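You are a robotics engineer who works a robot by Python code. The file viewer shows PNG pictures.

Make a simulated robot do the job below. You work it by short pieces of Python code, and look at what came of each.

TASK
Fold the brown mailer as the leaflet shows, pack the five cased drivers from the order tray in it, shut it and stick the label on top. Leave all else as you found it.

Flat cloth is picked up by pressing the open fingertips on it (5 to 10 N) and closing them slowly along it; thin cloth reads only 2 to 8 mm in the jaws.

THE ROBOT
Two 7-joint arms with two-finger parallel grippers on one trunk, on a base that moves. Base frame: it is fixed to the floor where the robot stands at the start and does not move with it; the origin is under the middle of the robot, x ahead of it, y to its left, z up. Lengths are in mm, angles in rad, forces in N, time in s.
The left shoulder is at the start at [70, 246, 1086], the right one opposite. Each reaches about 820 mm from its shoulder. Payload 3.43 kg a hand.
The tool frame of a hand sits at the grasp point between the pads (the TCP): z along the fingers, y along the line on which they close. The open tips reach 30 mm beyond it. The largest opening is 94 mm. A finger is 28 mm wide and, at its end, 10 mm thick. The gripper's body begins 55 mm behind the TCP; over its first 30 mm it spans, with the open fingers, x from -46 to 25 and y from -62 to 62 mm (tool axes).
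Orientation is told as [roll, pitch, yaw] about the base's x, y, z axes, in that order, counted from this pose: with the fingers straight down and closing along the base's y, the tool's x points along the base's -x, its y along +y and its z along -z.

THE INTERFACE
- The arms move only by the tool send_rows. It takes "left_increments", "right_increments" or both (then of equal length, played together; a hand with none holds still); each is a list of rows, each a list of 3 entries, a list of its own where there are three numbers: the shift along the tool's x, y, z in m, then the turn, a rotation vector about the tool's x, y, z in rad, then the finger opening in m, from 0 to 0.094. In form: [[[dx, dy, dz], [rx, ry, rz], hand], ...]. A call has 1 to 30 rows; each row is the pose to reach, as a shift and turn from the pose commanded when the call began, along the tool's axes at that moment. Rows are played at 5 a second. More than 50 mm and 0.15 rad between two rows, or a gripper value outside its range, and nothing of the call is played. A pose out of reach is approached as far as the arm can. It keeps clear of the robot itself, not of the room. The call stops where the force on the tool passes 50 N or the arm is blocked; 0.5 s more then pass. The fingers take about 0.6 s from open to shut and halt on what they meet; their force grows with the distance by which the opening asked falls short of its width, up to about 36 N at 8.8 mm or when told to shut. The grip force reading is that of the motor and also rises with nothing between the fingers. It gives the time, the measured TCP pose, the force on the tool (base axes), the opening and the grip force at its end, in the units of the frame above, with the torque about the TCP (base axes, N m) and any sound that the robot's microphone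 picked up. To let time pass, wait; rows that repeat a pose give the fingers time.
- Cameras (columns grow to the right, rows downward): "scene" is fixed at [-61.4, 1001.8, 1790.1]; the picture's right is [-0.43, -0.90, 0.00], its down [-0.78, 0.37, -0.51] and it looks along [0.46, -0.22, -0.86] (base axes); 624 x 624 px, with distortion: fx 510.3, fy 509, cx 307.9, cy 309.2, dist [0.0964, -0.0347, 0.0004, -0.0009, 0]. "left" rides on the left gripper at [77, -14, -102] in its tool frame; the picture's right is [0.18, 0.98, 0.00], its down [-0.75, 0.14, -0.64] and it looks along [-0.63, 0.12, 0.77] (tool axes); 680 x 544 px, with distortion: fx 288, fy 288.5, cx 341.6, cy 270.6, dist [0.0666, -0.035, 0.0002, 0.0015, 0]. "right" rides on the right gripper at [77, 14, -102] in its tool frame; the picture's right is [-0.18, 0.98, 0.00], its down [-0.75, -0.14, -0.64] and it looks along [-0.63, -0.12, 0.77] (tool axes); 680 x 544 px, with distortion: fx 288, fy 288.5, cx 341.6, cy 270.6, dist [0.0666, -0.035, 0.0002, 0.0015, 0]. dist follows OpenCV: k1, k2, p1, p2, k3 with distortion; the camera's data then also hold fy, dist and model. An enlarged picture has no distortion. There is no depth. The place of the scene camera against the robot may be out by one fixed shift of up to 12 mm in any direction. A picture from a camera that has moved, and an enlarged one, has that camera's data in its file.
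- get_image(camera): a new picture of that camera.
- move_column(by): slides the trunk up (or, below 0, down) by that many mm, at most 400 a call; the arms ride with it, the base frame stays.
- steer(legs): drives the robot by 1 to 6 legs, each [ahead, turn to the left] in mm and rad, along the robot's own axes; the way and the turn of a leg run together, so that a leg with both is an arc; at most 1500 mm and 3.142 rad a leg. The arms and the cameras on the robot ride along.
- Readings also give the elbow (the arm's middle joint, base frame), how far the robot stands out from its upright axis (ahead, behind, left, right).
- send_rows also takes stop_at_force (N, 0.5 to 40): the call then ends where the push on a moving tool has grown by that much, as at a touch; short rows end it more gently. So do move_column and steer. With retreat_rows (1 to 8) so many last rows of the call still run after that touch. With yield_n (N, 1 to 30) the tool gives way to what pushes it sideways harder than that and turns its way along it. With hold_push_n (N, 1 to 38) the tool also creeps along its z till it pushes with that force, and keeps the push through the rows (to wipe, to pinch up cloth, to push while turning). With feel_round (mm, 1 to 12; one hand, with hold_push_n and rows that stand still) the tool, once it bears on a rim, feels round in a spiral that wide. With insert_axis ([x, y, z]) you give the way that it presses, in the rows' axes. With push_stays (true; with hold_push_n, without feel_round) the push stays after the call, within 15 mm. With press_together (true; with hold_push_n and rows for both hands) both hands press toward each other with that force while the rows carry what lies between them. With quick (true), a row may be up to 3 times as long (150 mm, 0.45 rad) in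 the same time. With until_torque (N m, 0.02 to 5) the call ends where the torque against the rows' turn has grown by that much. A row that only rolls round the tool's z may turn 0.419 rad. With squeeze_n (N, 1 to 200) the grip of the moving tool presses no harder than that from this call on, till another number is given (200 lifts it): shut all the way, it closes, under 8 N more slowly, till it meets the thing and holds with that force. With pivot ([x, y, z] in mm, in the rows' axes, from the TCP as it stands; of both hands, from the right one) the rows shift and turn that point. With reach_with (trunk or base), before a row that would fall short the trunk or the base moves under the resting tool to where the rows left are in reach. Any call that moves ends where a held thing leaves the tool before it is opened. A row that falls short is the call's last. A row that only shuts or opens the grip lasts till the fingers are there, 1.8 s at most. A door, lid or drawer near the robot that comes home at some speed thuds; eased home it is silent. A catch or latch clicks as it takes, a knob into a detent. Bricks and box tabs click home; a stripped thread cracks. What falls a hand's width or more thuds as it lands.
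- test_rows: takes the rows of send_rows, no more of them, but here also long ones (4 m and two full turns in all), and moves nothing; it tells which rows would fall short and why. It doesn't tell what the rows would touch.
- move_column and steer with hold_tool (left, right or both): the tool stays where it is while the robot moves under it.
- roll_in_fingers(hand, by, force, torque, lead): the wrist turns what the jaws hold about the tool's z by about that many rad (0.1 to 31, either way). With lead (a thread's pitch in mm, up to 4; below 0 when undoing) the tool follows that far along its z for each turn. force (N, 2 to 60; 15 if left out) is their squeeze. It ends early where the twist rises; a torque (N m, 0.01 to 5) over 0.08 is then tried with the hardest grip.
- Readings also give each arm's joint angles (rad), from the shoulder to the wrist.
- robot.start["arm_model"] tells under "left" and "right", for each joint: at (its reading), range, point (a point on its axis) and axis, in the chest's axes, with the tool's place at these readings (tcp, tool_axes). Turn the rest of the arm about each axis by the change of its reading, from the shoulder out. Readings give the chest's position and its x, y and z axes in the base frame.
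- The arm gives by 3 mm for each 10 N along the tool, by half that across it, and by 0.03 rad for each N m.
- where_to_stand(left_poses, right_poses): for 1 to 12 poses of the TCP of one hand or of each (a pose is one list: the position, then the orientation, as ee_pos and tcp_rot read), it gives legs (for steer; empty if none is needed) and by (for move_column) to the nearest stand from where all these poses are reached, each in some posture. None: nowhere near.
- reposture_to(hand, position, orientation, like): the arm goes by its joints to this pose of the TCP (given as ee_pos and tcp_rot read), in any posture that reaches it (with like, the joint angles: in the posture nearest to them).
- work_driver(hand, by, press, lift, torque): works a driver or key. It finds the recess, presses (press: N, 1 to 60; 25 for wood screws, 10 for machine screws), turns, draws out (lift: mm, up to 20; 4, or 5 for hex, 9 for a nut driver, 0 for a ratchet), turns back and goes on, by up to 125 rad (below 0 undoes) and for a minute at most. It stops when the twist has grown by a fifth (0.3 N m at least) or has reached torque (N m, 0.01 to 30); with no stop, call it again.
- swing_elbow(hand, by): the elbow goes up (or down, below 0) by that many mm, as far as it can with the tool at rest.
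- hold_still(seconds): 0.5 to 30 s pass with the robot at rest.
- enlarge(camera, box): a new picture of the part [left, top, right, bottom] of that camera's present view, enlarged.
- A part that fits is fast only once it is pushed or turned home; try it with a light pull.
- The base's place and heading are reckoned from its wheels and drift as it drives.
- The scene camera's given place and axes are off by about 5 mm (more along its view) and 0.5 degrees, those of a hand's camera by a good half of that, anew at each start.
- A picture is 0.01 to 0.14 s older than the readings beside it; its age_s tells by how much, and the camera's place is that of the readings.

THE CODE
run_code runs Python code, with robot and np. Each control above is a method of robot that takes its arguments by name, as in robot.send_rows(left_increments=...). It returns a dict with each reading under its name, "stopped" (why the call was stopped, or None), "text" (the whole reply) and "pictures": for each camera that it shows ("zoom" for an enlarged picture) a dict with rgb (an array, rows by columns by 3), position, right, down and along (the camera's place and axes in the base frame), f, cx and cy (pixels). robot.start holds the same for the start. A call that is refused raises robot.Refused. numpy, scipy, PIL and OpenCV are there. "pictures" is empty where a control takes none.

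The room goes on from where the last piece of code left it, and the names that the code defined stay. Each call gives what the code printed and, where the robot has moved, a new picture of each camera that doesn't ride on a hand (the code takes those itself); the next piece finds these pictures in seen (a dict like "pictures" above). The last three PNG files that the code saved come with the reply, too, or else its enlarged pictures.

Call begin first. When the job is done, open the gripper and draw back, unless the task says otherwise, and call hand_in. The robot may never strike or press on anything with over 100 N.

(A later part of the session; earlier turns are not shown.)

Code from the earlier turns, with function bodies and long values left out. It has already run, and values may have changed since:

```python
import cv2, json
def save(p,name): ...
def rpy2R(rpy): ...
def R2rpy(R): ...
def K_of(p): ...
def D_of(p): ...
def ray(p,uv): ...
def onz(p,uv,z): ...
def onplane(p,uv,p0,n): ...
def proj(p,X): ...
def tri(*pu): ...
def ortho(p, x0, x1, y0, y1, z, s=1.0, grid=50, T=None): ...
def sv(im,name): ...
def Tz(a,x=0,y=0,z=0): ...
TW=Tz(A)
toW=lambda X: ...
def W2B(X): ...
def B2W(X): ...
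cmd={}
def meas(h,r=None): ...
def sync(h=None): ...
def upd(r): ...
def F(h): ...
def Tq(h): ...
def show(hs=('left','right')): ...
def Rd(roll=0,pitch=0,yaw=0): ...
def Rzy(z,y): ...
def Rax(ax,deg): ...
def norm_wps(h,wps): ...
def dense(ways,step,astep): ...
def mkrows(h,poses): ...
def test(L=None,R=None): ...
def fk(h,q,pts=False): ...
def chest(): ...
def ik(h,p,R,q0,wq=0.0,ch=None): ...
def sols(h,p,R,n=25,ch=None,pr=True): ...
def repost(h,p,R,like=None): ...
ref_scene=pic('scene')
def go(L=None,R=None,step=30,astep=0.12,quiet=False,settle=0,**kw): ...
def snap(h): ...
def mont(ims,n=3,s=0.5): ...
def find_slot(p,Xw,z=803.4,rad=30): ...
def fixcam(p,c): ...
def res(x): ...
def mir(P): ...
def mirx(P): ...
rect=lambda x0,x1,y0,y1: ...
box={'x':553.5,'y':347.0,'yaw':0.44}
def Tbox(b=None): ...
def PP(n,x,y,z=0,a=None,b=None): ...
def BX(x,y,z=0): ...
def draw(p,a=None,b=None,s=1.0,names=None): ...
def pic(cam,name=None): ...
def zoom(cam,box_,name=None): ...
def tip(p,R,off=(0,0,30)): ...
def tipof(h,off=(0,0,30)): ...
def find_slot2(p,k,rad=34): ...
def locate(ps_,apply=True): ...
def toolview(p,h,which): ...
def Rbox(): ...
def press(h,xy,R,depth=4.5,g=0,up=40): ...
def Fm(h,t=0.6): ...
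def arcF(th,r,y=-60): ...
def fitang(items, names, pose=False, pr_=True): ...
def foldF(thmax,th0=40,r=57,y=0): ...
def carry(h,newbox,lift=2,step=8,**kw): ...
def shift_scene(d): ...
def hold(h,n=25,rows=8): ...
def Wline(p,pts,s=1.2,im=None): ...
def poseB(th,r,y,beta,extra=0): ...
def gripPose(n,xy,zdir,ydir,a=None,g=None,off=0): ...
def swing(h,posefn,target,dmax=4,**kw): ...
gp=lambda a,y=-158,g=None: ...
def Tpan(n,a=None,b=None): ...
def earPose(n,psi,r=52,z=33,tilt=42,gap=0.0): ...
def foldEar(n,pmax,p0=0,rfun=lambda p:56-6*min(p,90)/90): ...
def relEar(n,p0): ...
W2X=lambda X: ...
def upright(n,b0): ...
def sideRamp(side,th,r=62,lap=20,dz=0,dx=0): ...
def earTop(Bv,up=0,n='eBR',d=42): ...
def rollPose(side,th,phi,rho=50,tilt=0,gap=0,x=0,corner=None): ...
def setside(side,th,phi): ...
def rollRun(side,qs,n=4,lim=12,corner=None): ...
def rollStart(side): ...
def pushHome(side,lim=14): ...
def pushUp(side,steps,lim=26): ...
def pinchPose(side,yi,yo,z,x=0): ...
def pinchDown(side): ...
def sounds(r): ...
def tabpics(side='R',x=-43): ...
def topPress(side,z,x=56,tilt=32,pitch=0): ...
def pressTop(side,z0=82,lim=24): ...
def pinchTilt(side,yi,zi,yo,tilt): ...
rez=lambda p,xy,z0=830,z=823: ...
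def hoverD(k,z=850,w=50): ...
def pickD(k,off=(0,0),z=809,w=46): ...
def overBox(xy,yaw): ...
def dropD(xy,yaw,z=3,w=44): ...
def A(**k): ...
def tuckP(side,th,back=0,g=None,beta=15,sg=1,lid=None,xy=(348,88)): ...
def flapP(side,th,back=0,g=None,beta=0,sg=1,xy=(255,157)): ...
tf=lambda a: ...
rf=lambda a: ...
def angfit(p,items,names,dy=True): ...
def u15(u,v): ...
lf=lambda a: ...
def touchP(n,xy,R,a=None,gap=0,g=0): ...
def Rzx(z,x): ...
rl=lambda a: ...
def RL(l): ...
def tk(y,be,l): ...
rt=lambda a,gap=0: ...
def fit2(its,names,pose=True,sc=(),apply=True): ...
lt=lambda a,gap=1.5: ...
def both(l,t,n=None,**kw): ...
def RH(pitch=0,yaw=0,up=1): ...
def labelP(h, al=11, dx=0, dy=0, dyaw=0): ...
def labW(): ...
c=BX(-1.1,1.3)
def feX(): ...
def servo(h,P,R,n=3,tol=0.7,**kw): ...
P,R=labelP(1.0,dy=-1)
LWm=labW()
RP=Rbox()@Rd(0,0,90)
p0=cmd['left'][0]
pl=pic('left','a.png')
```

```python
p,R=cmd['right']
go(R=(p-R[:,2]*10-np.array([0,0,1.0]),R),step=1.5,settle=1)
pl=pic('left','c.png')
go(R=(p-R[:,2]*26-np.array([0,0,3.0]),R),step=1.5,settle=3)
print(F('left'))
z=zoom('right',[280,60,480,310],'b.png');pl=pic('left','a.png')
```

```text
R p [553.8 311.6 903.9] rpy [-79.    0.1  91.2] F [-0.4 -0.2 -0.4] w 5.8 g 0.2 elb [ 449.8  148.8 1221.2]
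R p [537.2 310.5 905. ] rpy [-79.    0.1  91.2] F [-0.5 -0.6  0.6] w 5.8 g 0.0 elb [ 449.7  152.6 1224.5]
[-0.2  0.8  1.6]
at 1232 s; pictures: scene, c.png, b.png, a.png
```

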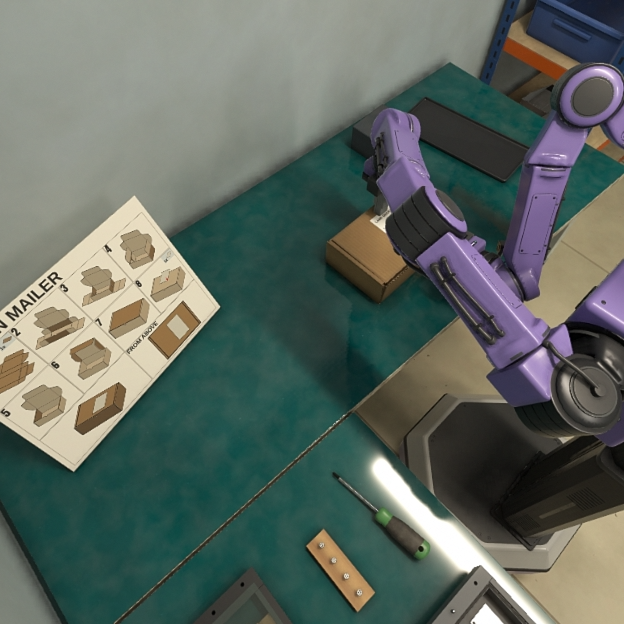

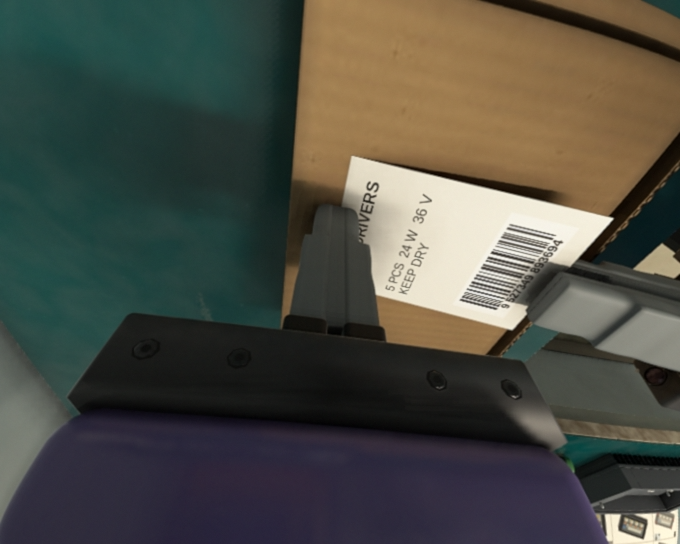

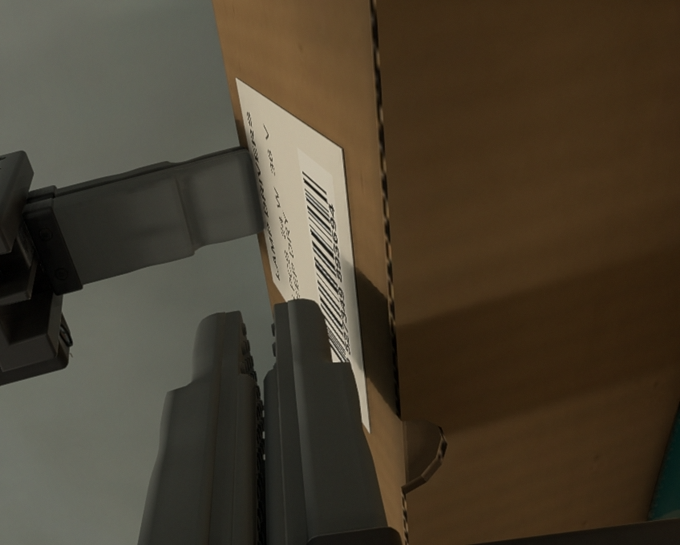

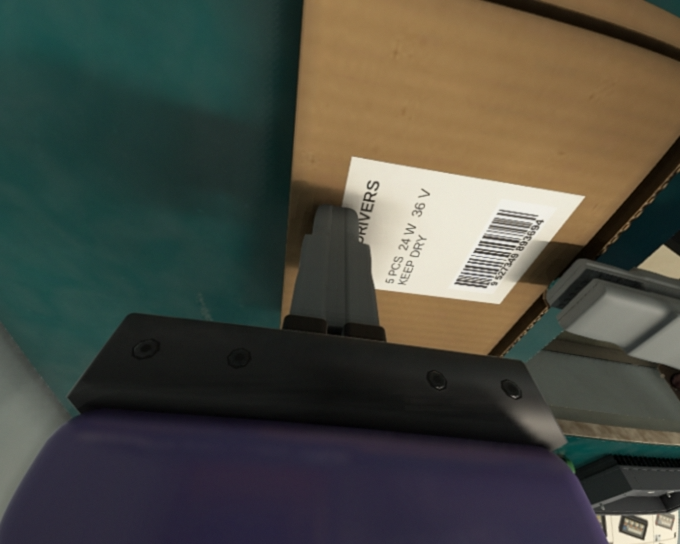

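```python
p,R=cmd['right']
go(R=[(p+np.array([-15,0,25]),R),(np.array([560,120,960.]),RH(25,0,-1),30)],step=15)
def dab(x,y,n=10):
    z0=76.8+(x-57)*0.03
    c=W2X(tipof('left'))
    go(L=[(tip(BX(c[0],c[1],84),RP),RP),(tip(BX(x,y,84),RP),RP),(tip(BX(x,y,z0+2),RP),RP)],step=6,settle=1,quiet=True)
    r=upd(robot.send_rows(left_increments=[[[0,0,0],[0,0,0],0]]*12,hold_push_n=n));sync('left')
    print((x,y),W2X(tipof('left')),F('left'),r['stopped']);sounds(r)
dab(0,-20.5,10)
go(L=(tip(BX(0,-20.5,125),RP),RP),step=8,settle=1)
pl=pic('left','a.png')
```

```text
>> right hand out of reach, approached as far as the arm can: row 10 (row 10: joint 4 at its end (1 is at the shoulder); short by 4.0 mm and 0.0 rad)
R p [546.7 196.  947.1] rpy [-70.6   0.   90.6] F [ 0.1 -0.6  1. ] w 30.0 g 0.0 elb [ 421.4   36.4 1302.8]
(0, -20.5) [ -0.3 -19.7  73.9] [-0.1  0.7  9.6] None
!! off left [-0.5 -1.4 -6.8] 0.003
L p [629.6 307.9 950.8] rpy [ 0.1 -0.1 91.5] F [ 0.1 -0.   0.5] w 0.0 g 27.5 elb [ 441.8  556.9 1256.7]
at 1243 s; pictures: scene, a.png
```

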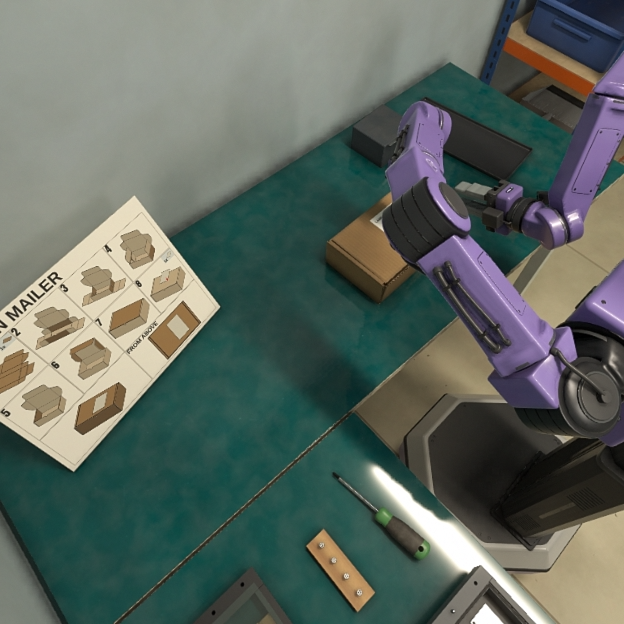

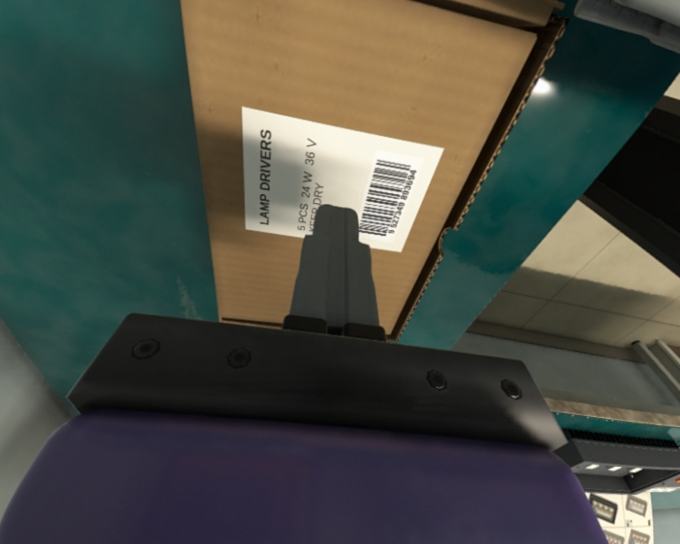

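```python
sync()
w=[(np.array([610,130,970.]),RH(35,0,-1),60),(np.array([640,60,980.]),RH(50,0,-1),94)]
r=test(R=w)
if 'every row' in r['text']: go(R=w,step=20,settle=1)
def dab(x,y,n=11):
    z0=76.0+(x-57)*0.033
    go(L=[(tip(BX(x,y,86),RP),RP),(tip(BX(x,y,z0+2.5),RP),RP)],step=10,settle=2,quiet=True)
    r=upd(robot.send_rows(left_increments=[[[0,0,0],[0,0,0],0]]*11,hold_push_n=n));sync('left')
    print((x,y),W2X(tipof('left')),F('left'),r['stopped']);sounds(r)
    r=upd(robot.send_rows(left_increments=[[[0,0,-0.006*k],[0,0,0],0] for k in (1,2,3,3,3)]));sync('left')
for x,y in [(44,-20.5),(44,-42),(44,1),(0,1),(0,-42),(-44,-42),(-44,1),(-44,-20.5)]: dab(x,y)
go(L=(tip(BX(0,-20.5,125),RP),RP),step=8,settle=1)
pl=pic('left','a.png')
```

```text
every row is in reach
R p [640.1  61.  980.2] rpy [-39.8  -0.1  90. ] F [ 0.4  0.2 -1.4] w 93.9 g 0.0 elb [ 317.9    0.2 1385. ]
(44, -20.5) [ 45.4 -22.3  74.3] [-1.4  1.8 11.5] None
(44, -42) [ 44.5 -41.   73.9] [-1.7  1.5 10.9] None
(44, 1) [43.7  3.1 74.5] [-0.8  1.4 10.4] None
(0, 1) [-0.4 -0.  73. ] [-1.3  1.7 11.1] None
(0, -42) [ -0.6 -43.7  73. ] [-1.6  1.5 11.2] None
(-44, -42) [-44.4 -41.5  72.1] [ 0.3  0.4 11.7] None
(-44, 1) [-45.9   3.6  71.5] [-2.3  2.6 10.2] None
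(-44, -20.5) [-43.4 -20.3  71.9] [-0.3  1.6 10.3] None
L p [628.8 309.  956.7] rpy [ 0.3  0.  91.3] F [0.2 0.  0.4] w 0.0 g 27.4 elb [ 443.6  572.1 1247. ]
at 1289 s; pictures: scene, a.png
```

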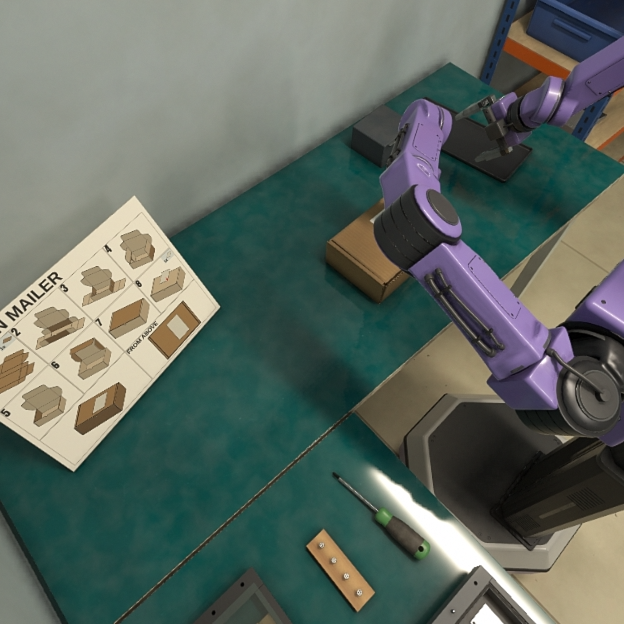

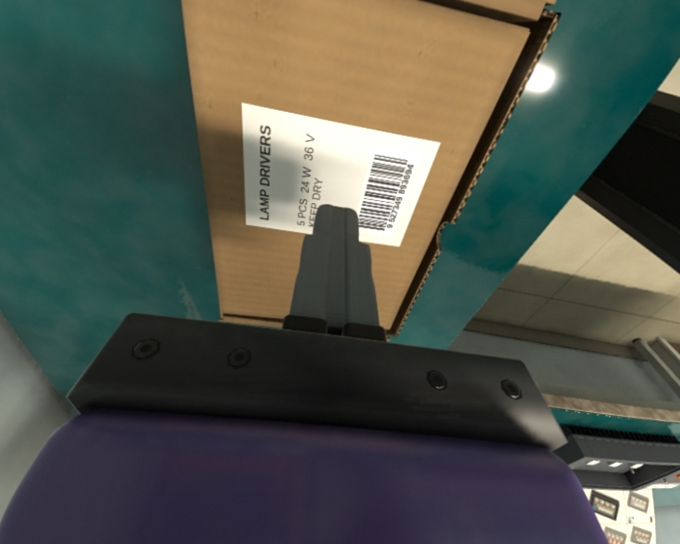

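```python
def labcorners(p):
    im=ortho(p,520,740,190,400,877,4,0,TW)
    g=cv2.cvtColor(im,cv2.COLOR_RGB2HSV);m=((g[...,1]<60)&(g[...,2]>150)).astype(np.uint8)
    return im
go(L=(np.array([640,270,1010.]),RP,94),step=15,settle=3,quiet=True)
pA=pic('left');imA=labcorners(pA)
go(L=[(tip(BX(0,-24,110),RP),RP,0)],step=15,settle=3,quiet=True)
go(L=[(tip(BX(0,-24,86),RP),RP),(tip(BX(0,-24,76.5),RP),RP)],step=8,settle=2,quiet=True)
r=upd(robot.send_rows(left_increments=[[[0,0,0],[0,0,0],0]]*8,hold_push_n=2));sync('left');print(W2X(tipof('left')),F('left'))
r=upd(robot.send_rows(left_increments=[[[-0.001*min(k,7),0,0],[0,0,0],0] for k in range(1,10)],hold_push_n=2));sync('left');print(W2X(tipof('left')),F('left'))
r=upd(robot.send_rows(left_increments=[[[0,0,-0.006*k],[0,0,0],0] for k in (1,2,3,3,3)]));sync('left')
go(L=(np.array([640,270,1010.]),RP,94),step=15,settle=3,quiet=True)
pB=pic('left');imB=labcorners(pB)
sv(np.hstack([imA,imB])[::1,::1],'a.png')
```

```text
[  0.2 -25.9  74.4] [0.9 0.1 3.2]
[  1.2 -18.   74.3] [ 0.1 -1.2  2.5]
at 1301 s; pictures: scene, a.png
```

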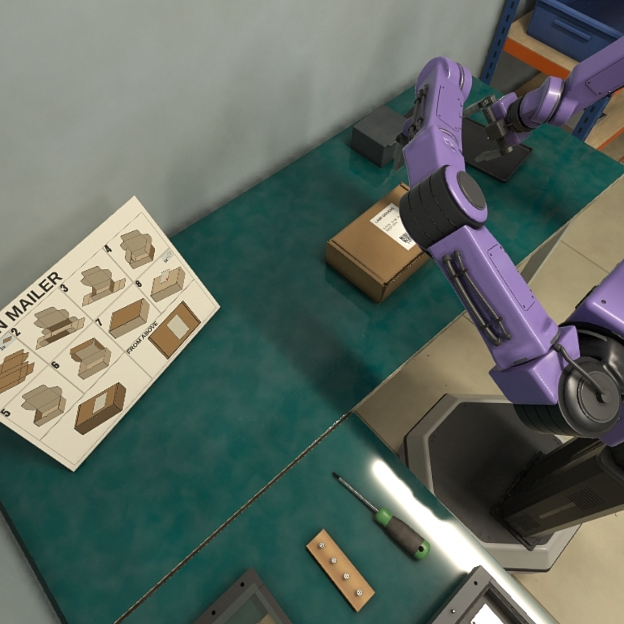

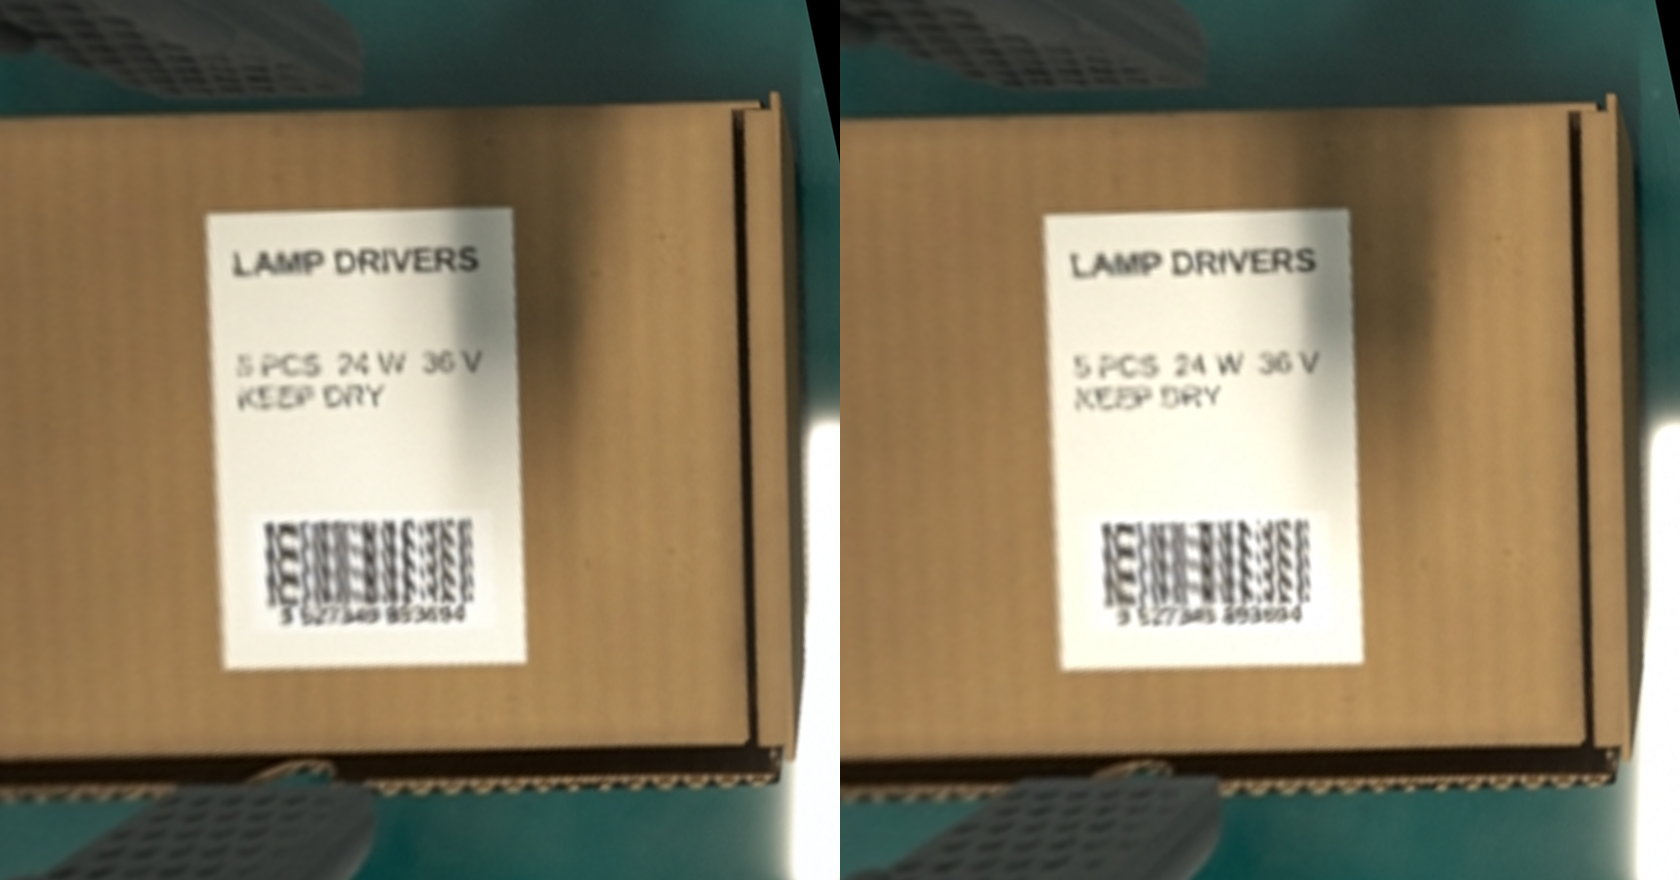

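```python
wl=[(np.array([620,450,1040.]),Rd(0,0,70),94),(np.array([570,620,1020.]),Rzx((0.0,-0.45,-0.9),(0,-0.3,1)),94)]
wr=[(np.array([600,-20,1030.]),RH(65,0,-1),94)]
r=test(L=wl,R=None);r2=test(R=wr)
if 'every row' in r['text']: go(L=wl,settle=1)
if 'every row' in r2['text']: go(R=wr,settle=1)
z0=zoom('scene',[310,160,480,320])
r=upd(robot.hold_still(seconds=15))
z1=zoom('scene',[310,160,480,320]);sv(z1['rgb'],'a.png')
print('change after 15 s',np.abs(cv2.GaussianBlur(z0['rgb'],(0,0),1.5).astype(int)-cv2.GaussianBlur(z1['rgb'],(0,0),1.5)).max())
ps=pic('scene');ref=ref_scene['rgb'] if isinstance(ref_scene,dict) else ref_scene
sv(np.hstack([ref,ps['rgb']]),'b.png')
sv(np.clip(np.abs(ref.astype(int)-ps['rgb'])*3,0,255).astype(np.uint8),'c.png');show()
```

```text
every row is in reach
every row is in reach
L p [ 570.8  617.4 1019.3] rpy [-0.3 26.6 89.8] F [ 0.5 -0.4  0.2] w 93.5 g 0.0 elb [ 262.2  837.6 1195.6]
R p [ 599.6  -19.  1029. ] rpy [-24.9   0.2  89.5] F [ 0.5 -1.  -0.4] w 93.9 g 0.1 elb [ 284.6  112.3 1405.7]
change after 15 s 43
L p [ 570.4  618.5 1019.1] rpy [-0.3 26.6 89.8] F [-0.5  0.1 -0.6] w 93.5 g 0.1 elb [ 262.8  835.6 1195.3]
R p [ 599.6  -18.9 1028.7] rpy [-24.9   0.3  89.5] F [-0.6  0.2 -0.3] w 93.9 g 0.1 elb [ 284.6  112.3 1405.7]
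at 1321 s; pictures: scene, a.png, b.png, c.png
```

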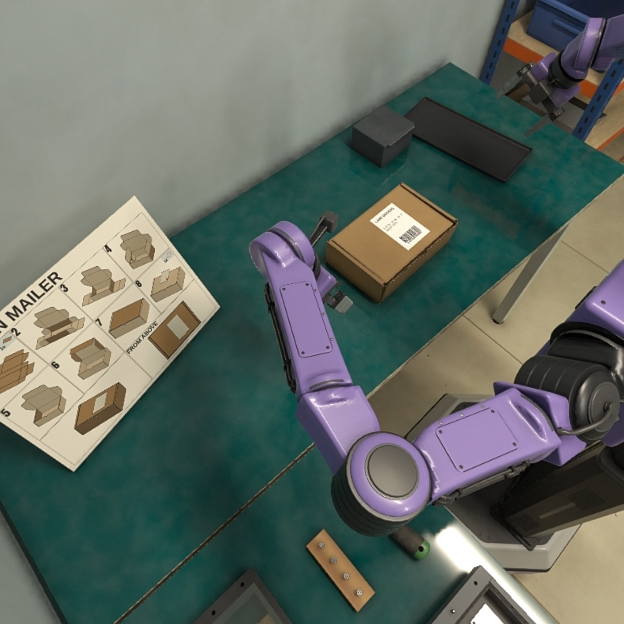

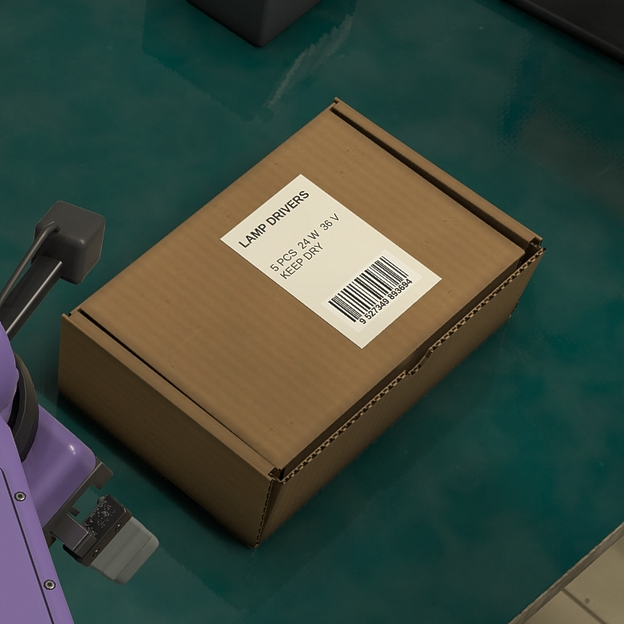

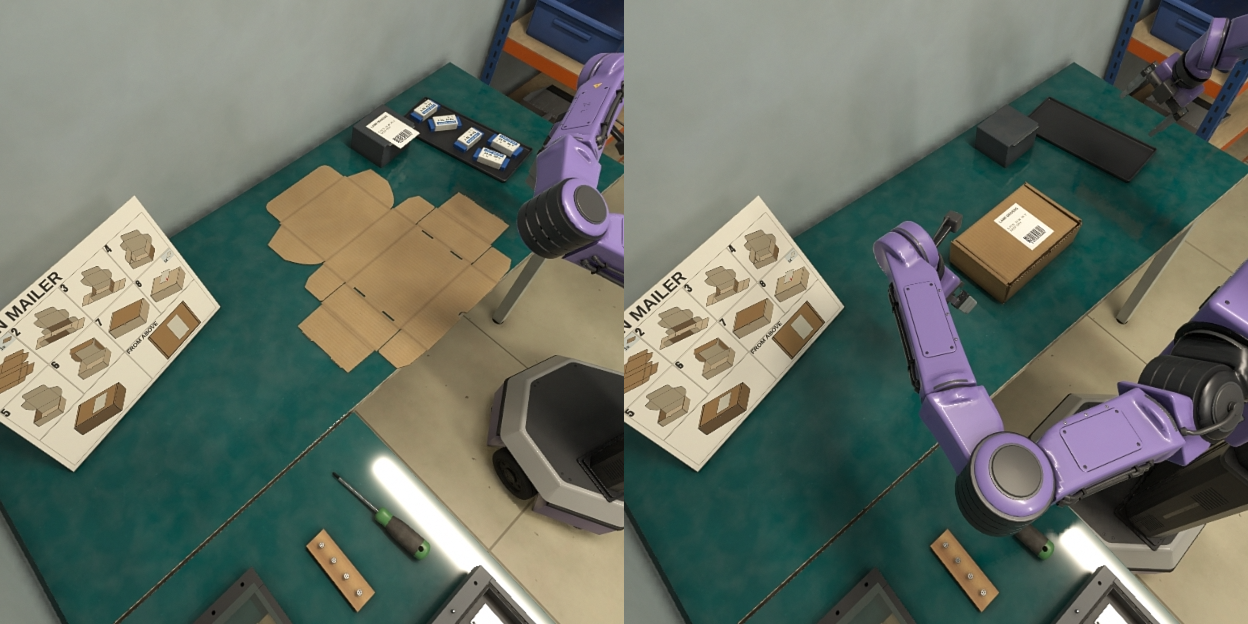

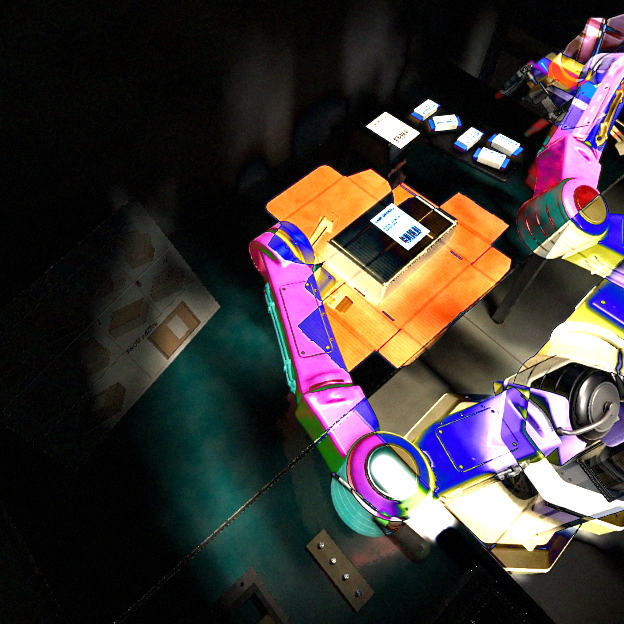

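```python
D=np.abs(cv2.GaussianBlur(z0['rgb'],(0,0),1.5).astype(int)-cv2.GaussianBlur(z1['rgb'],(0,0),1.5)).max(2)
print('box area',D[80:480,170:560].max(),'hand area',D[180:,:170].max())
sv(np.clip(D*6,0,255).astype(np.uint8),'a.png')
```

```text
box area 3 hand area 43
at 1321 s; pictures: a.png
```

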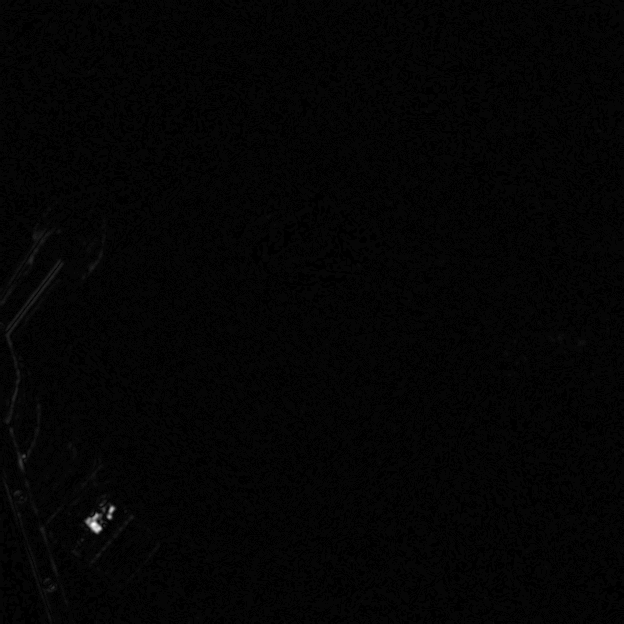

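Request:
hand_in()

```text
Handed in.
```

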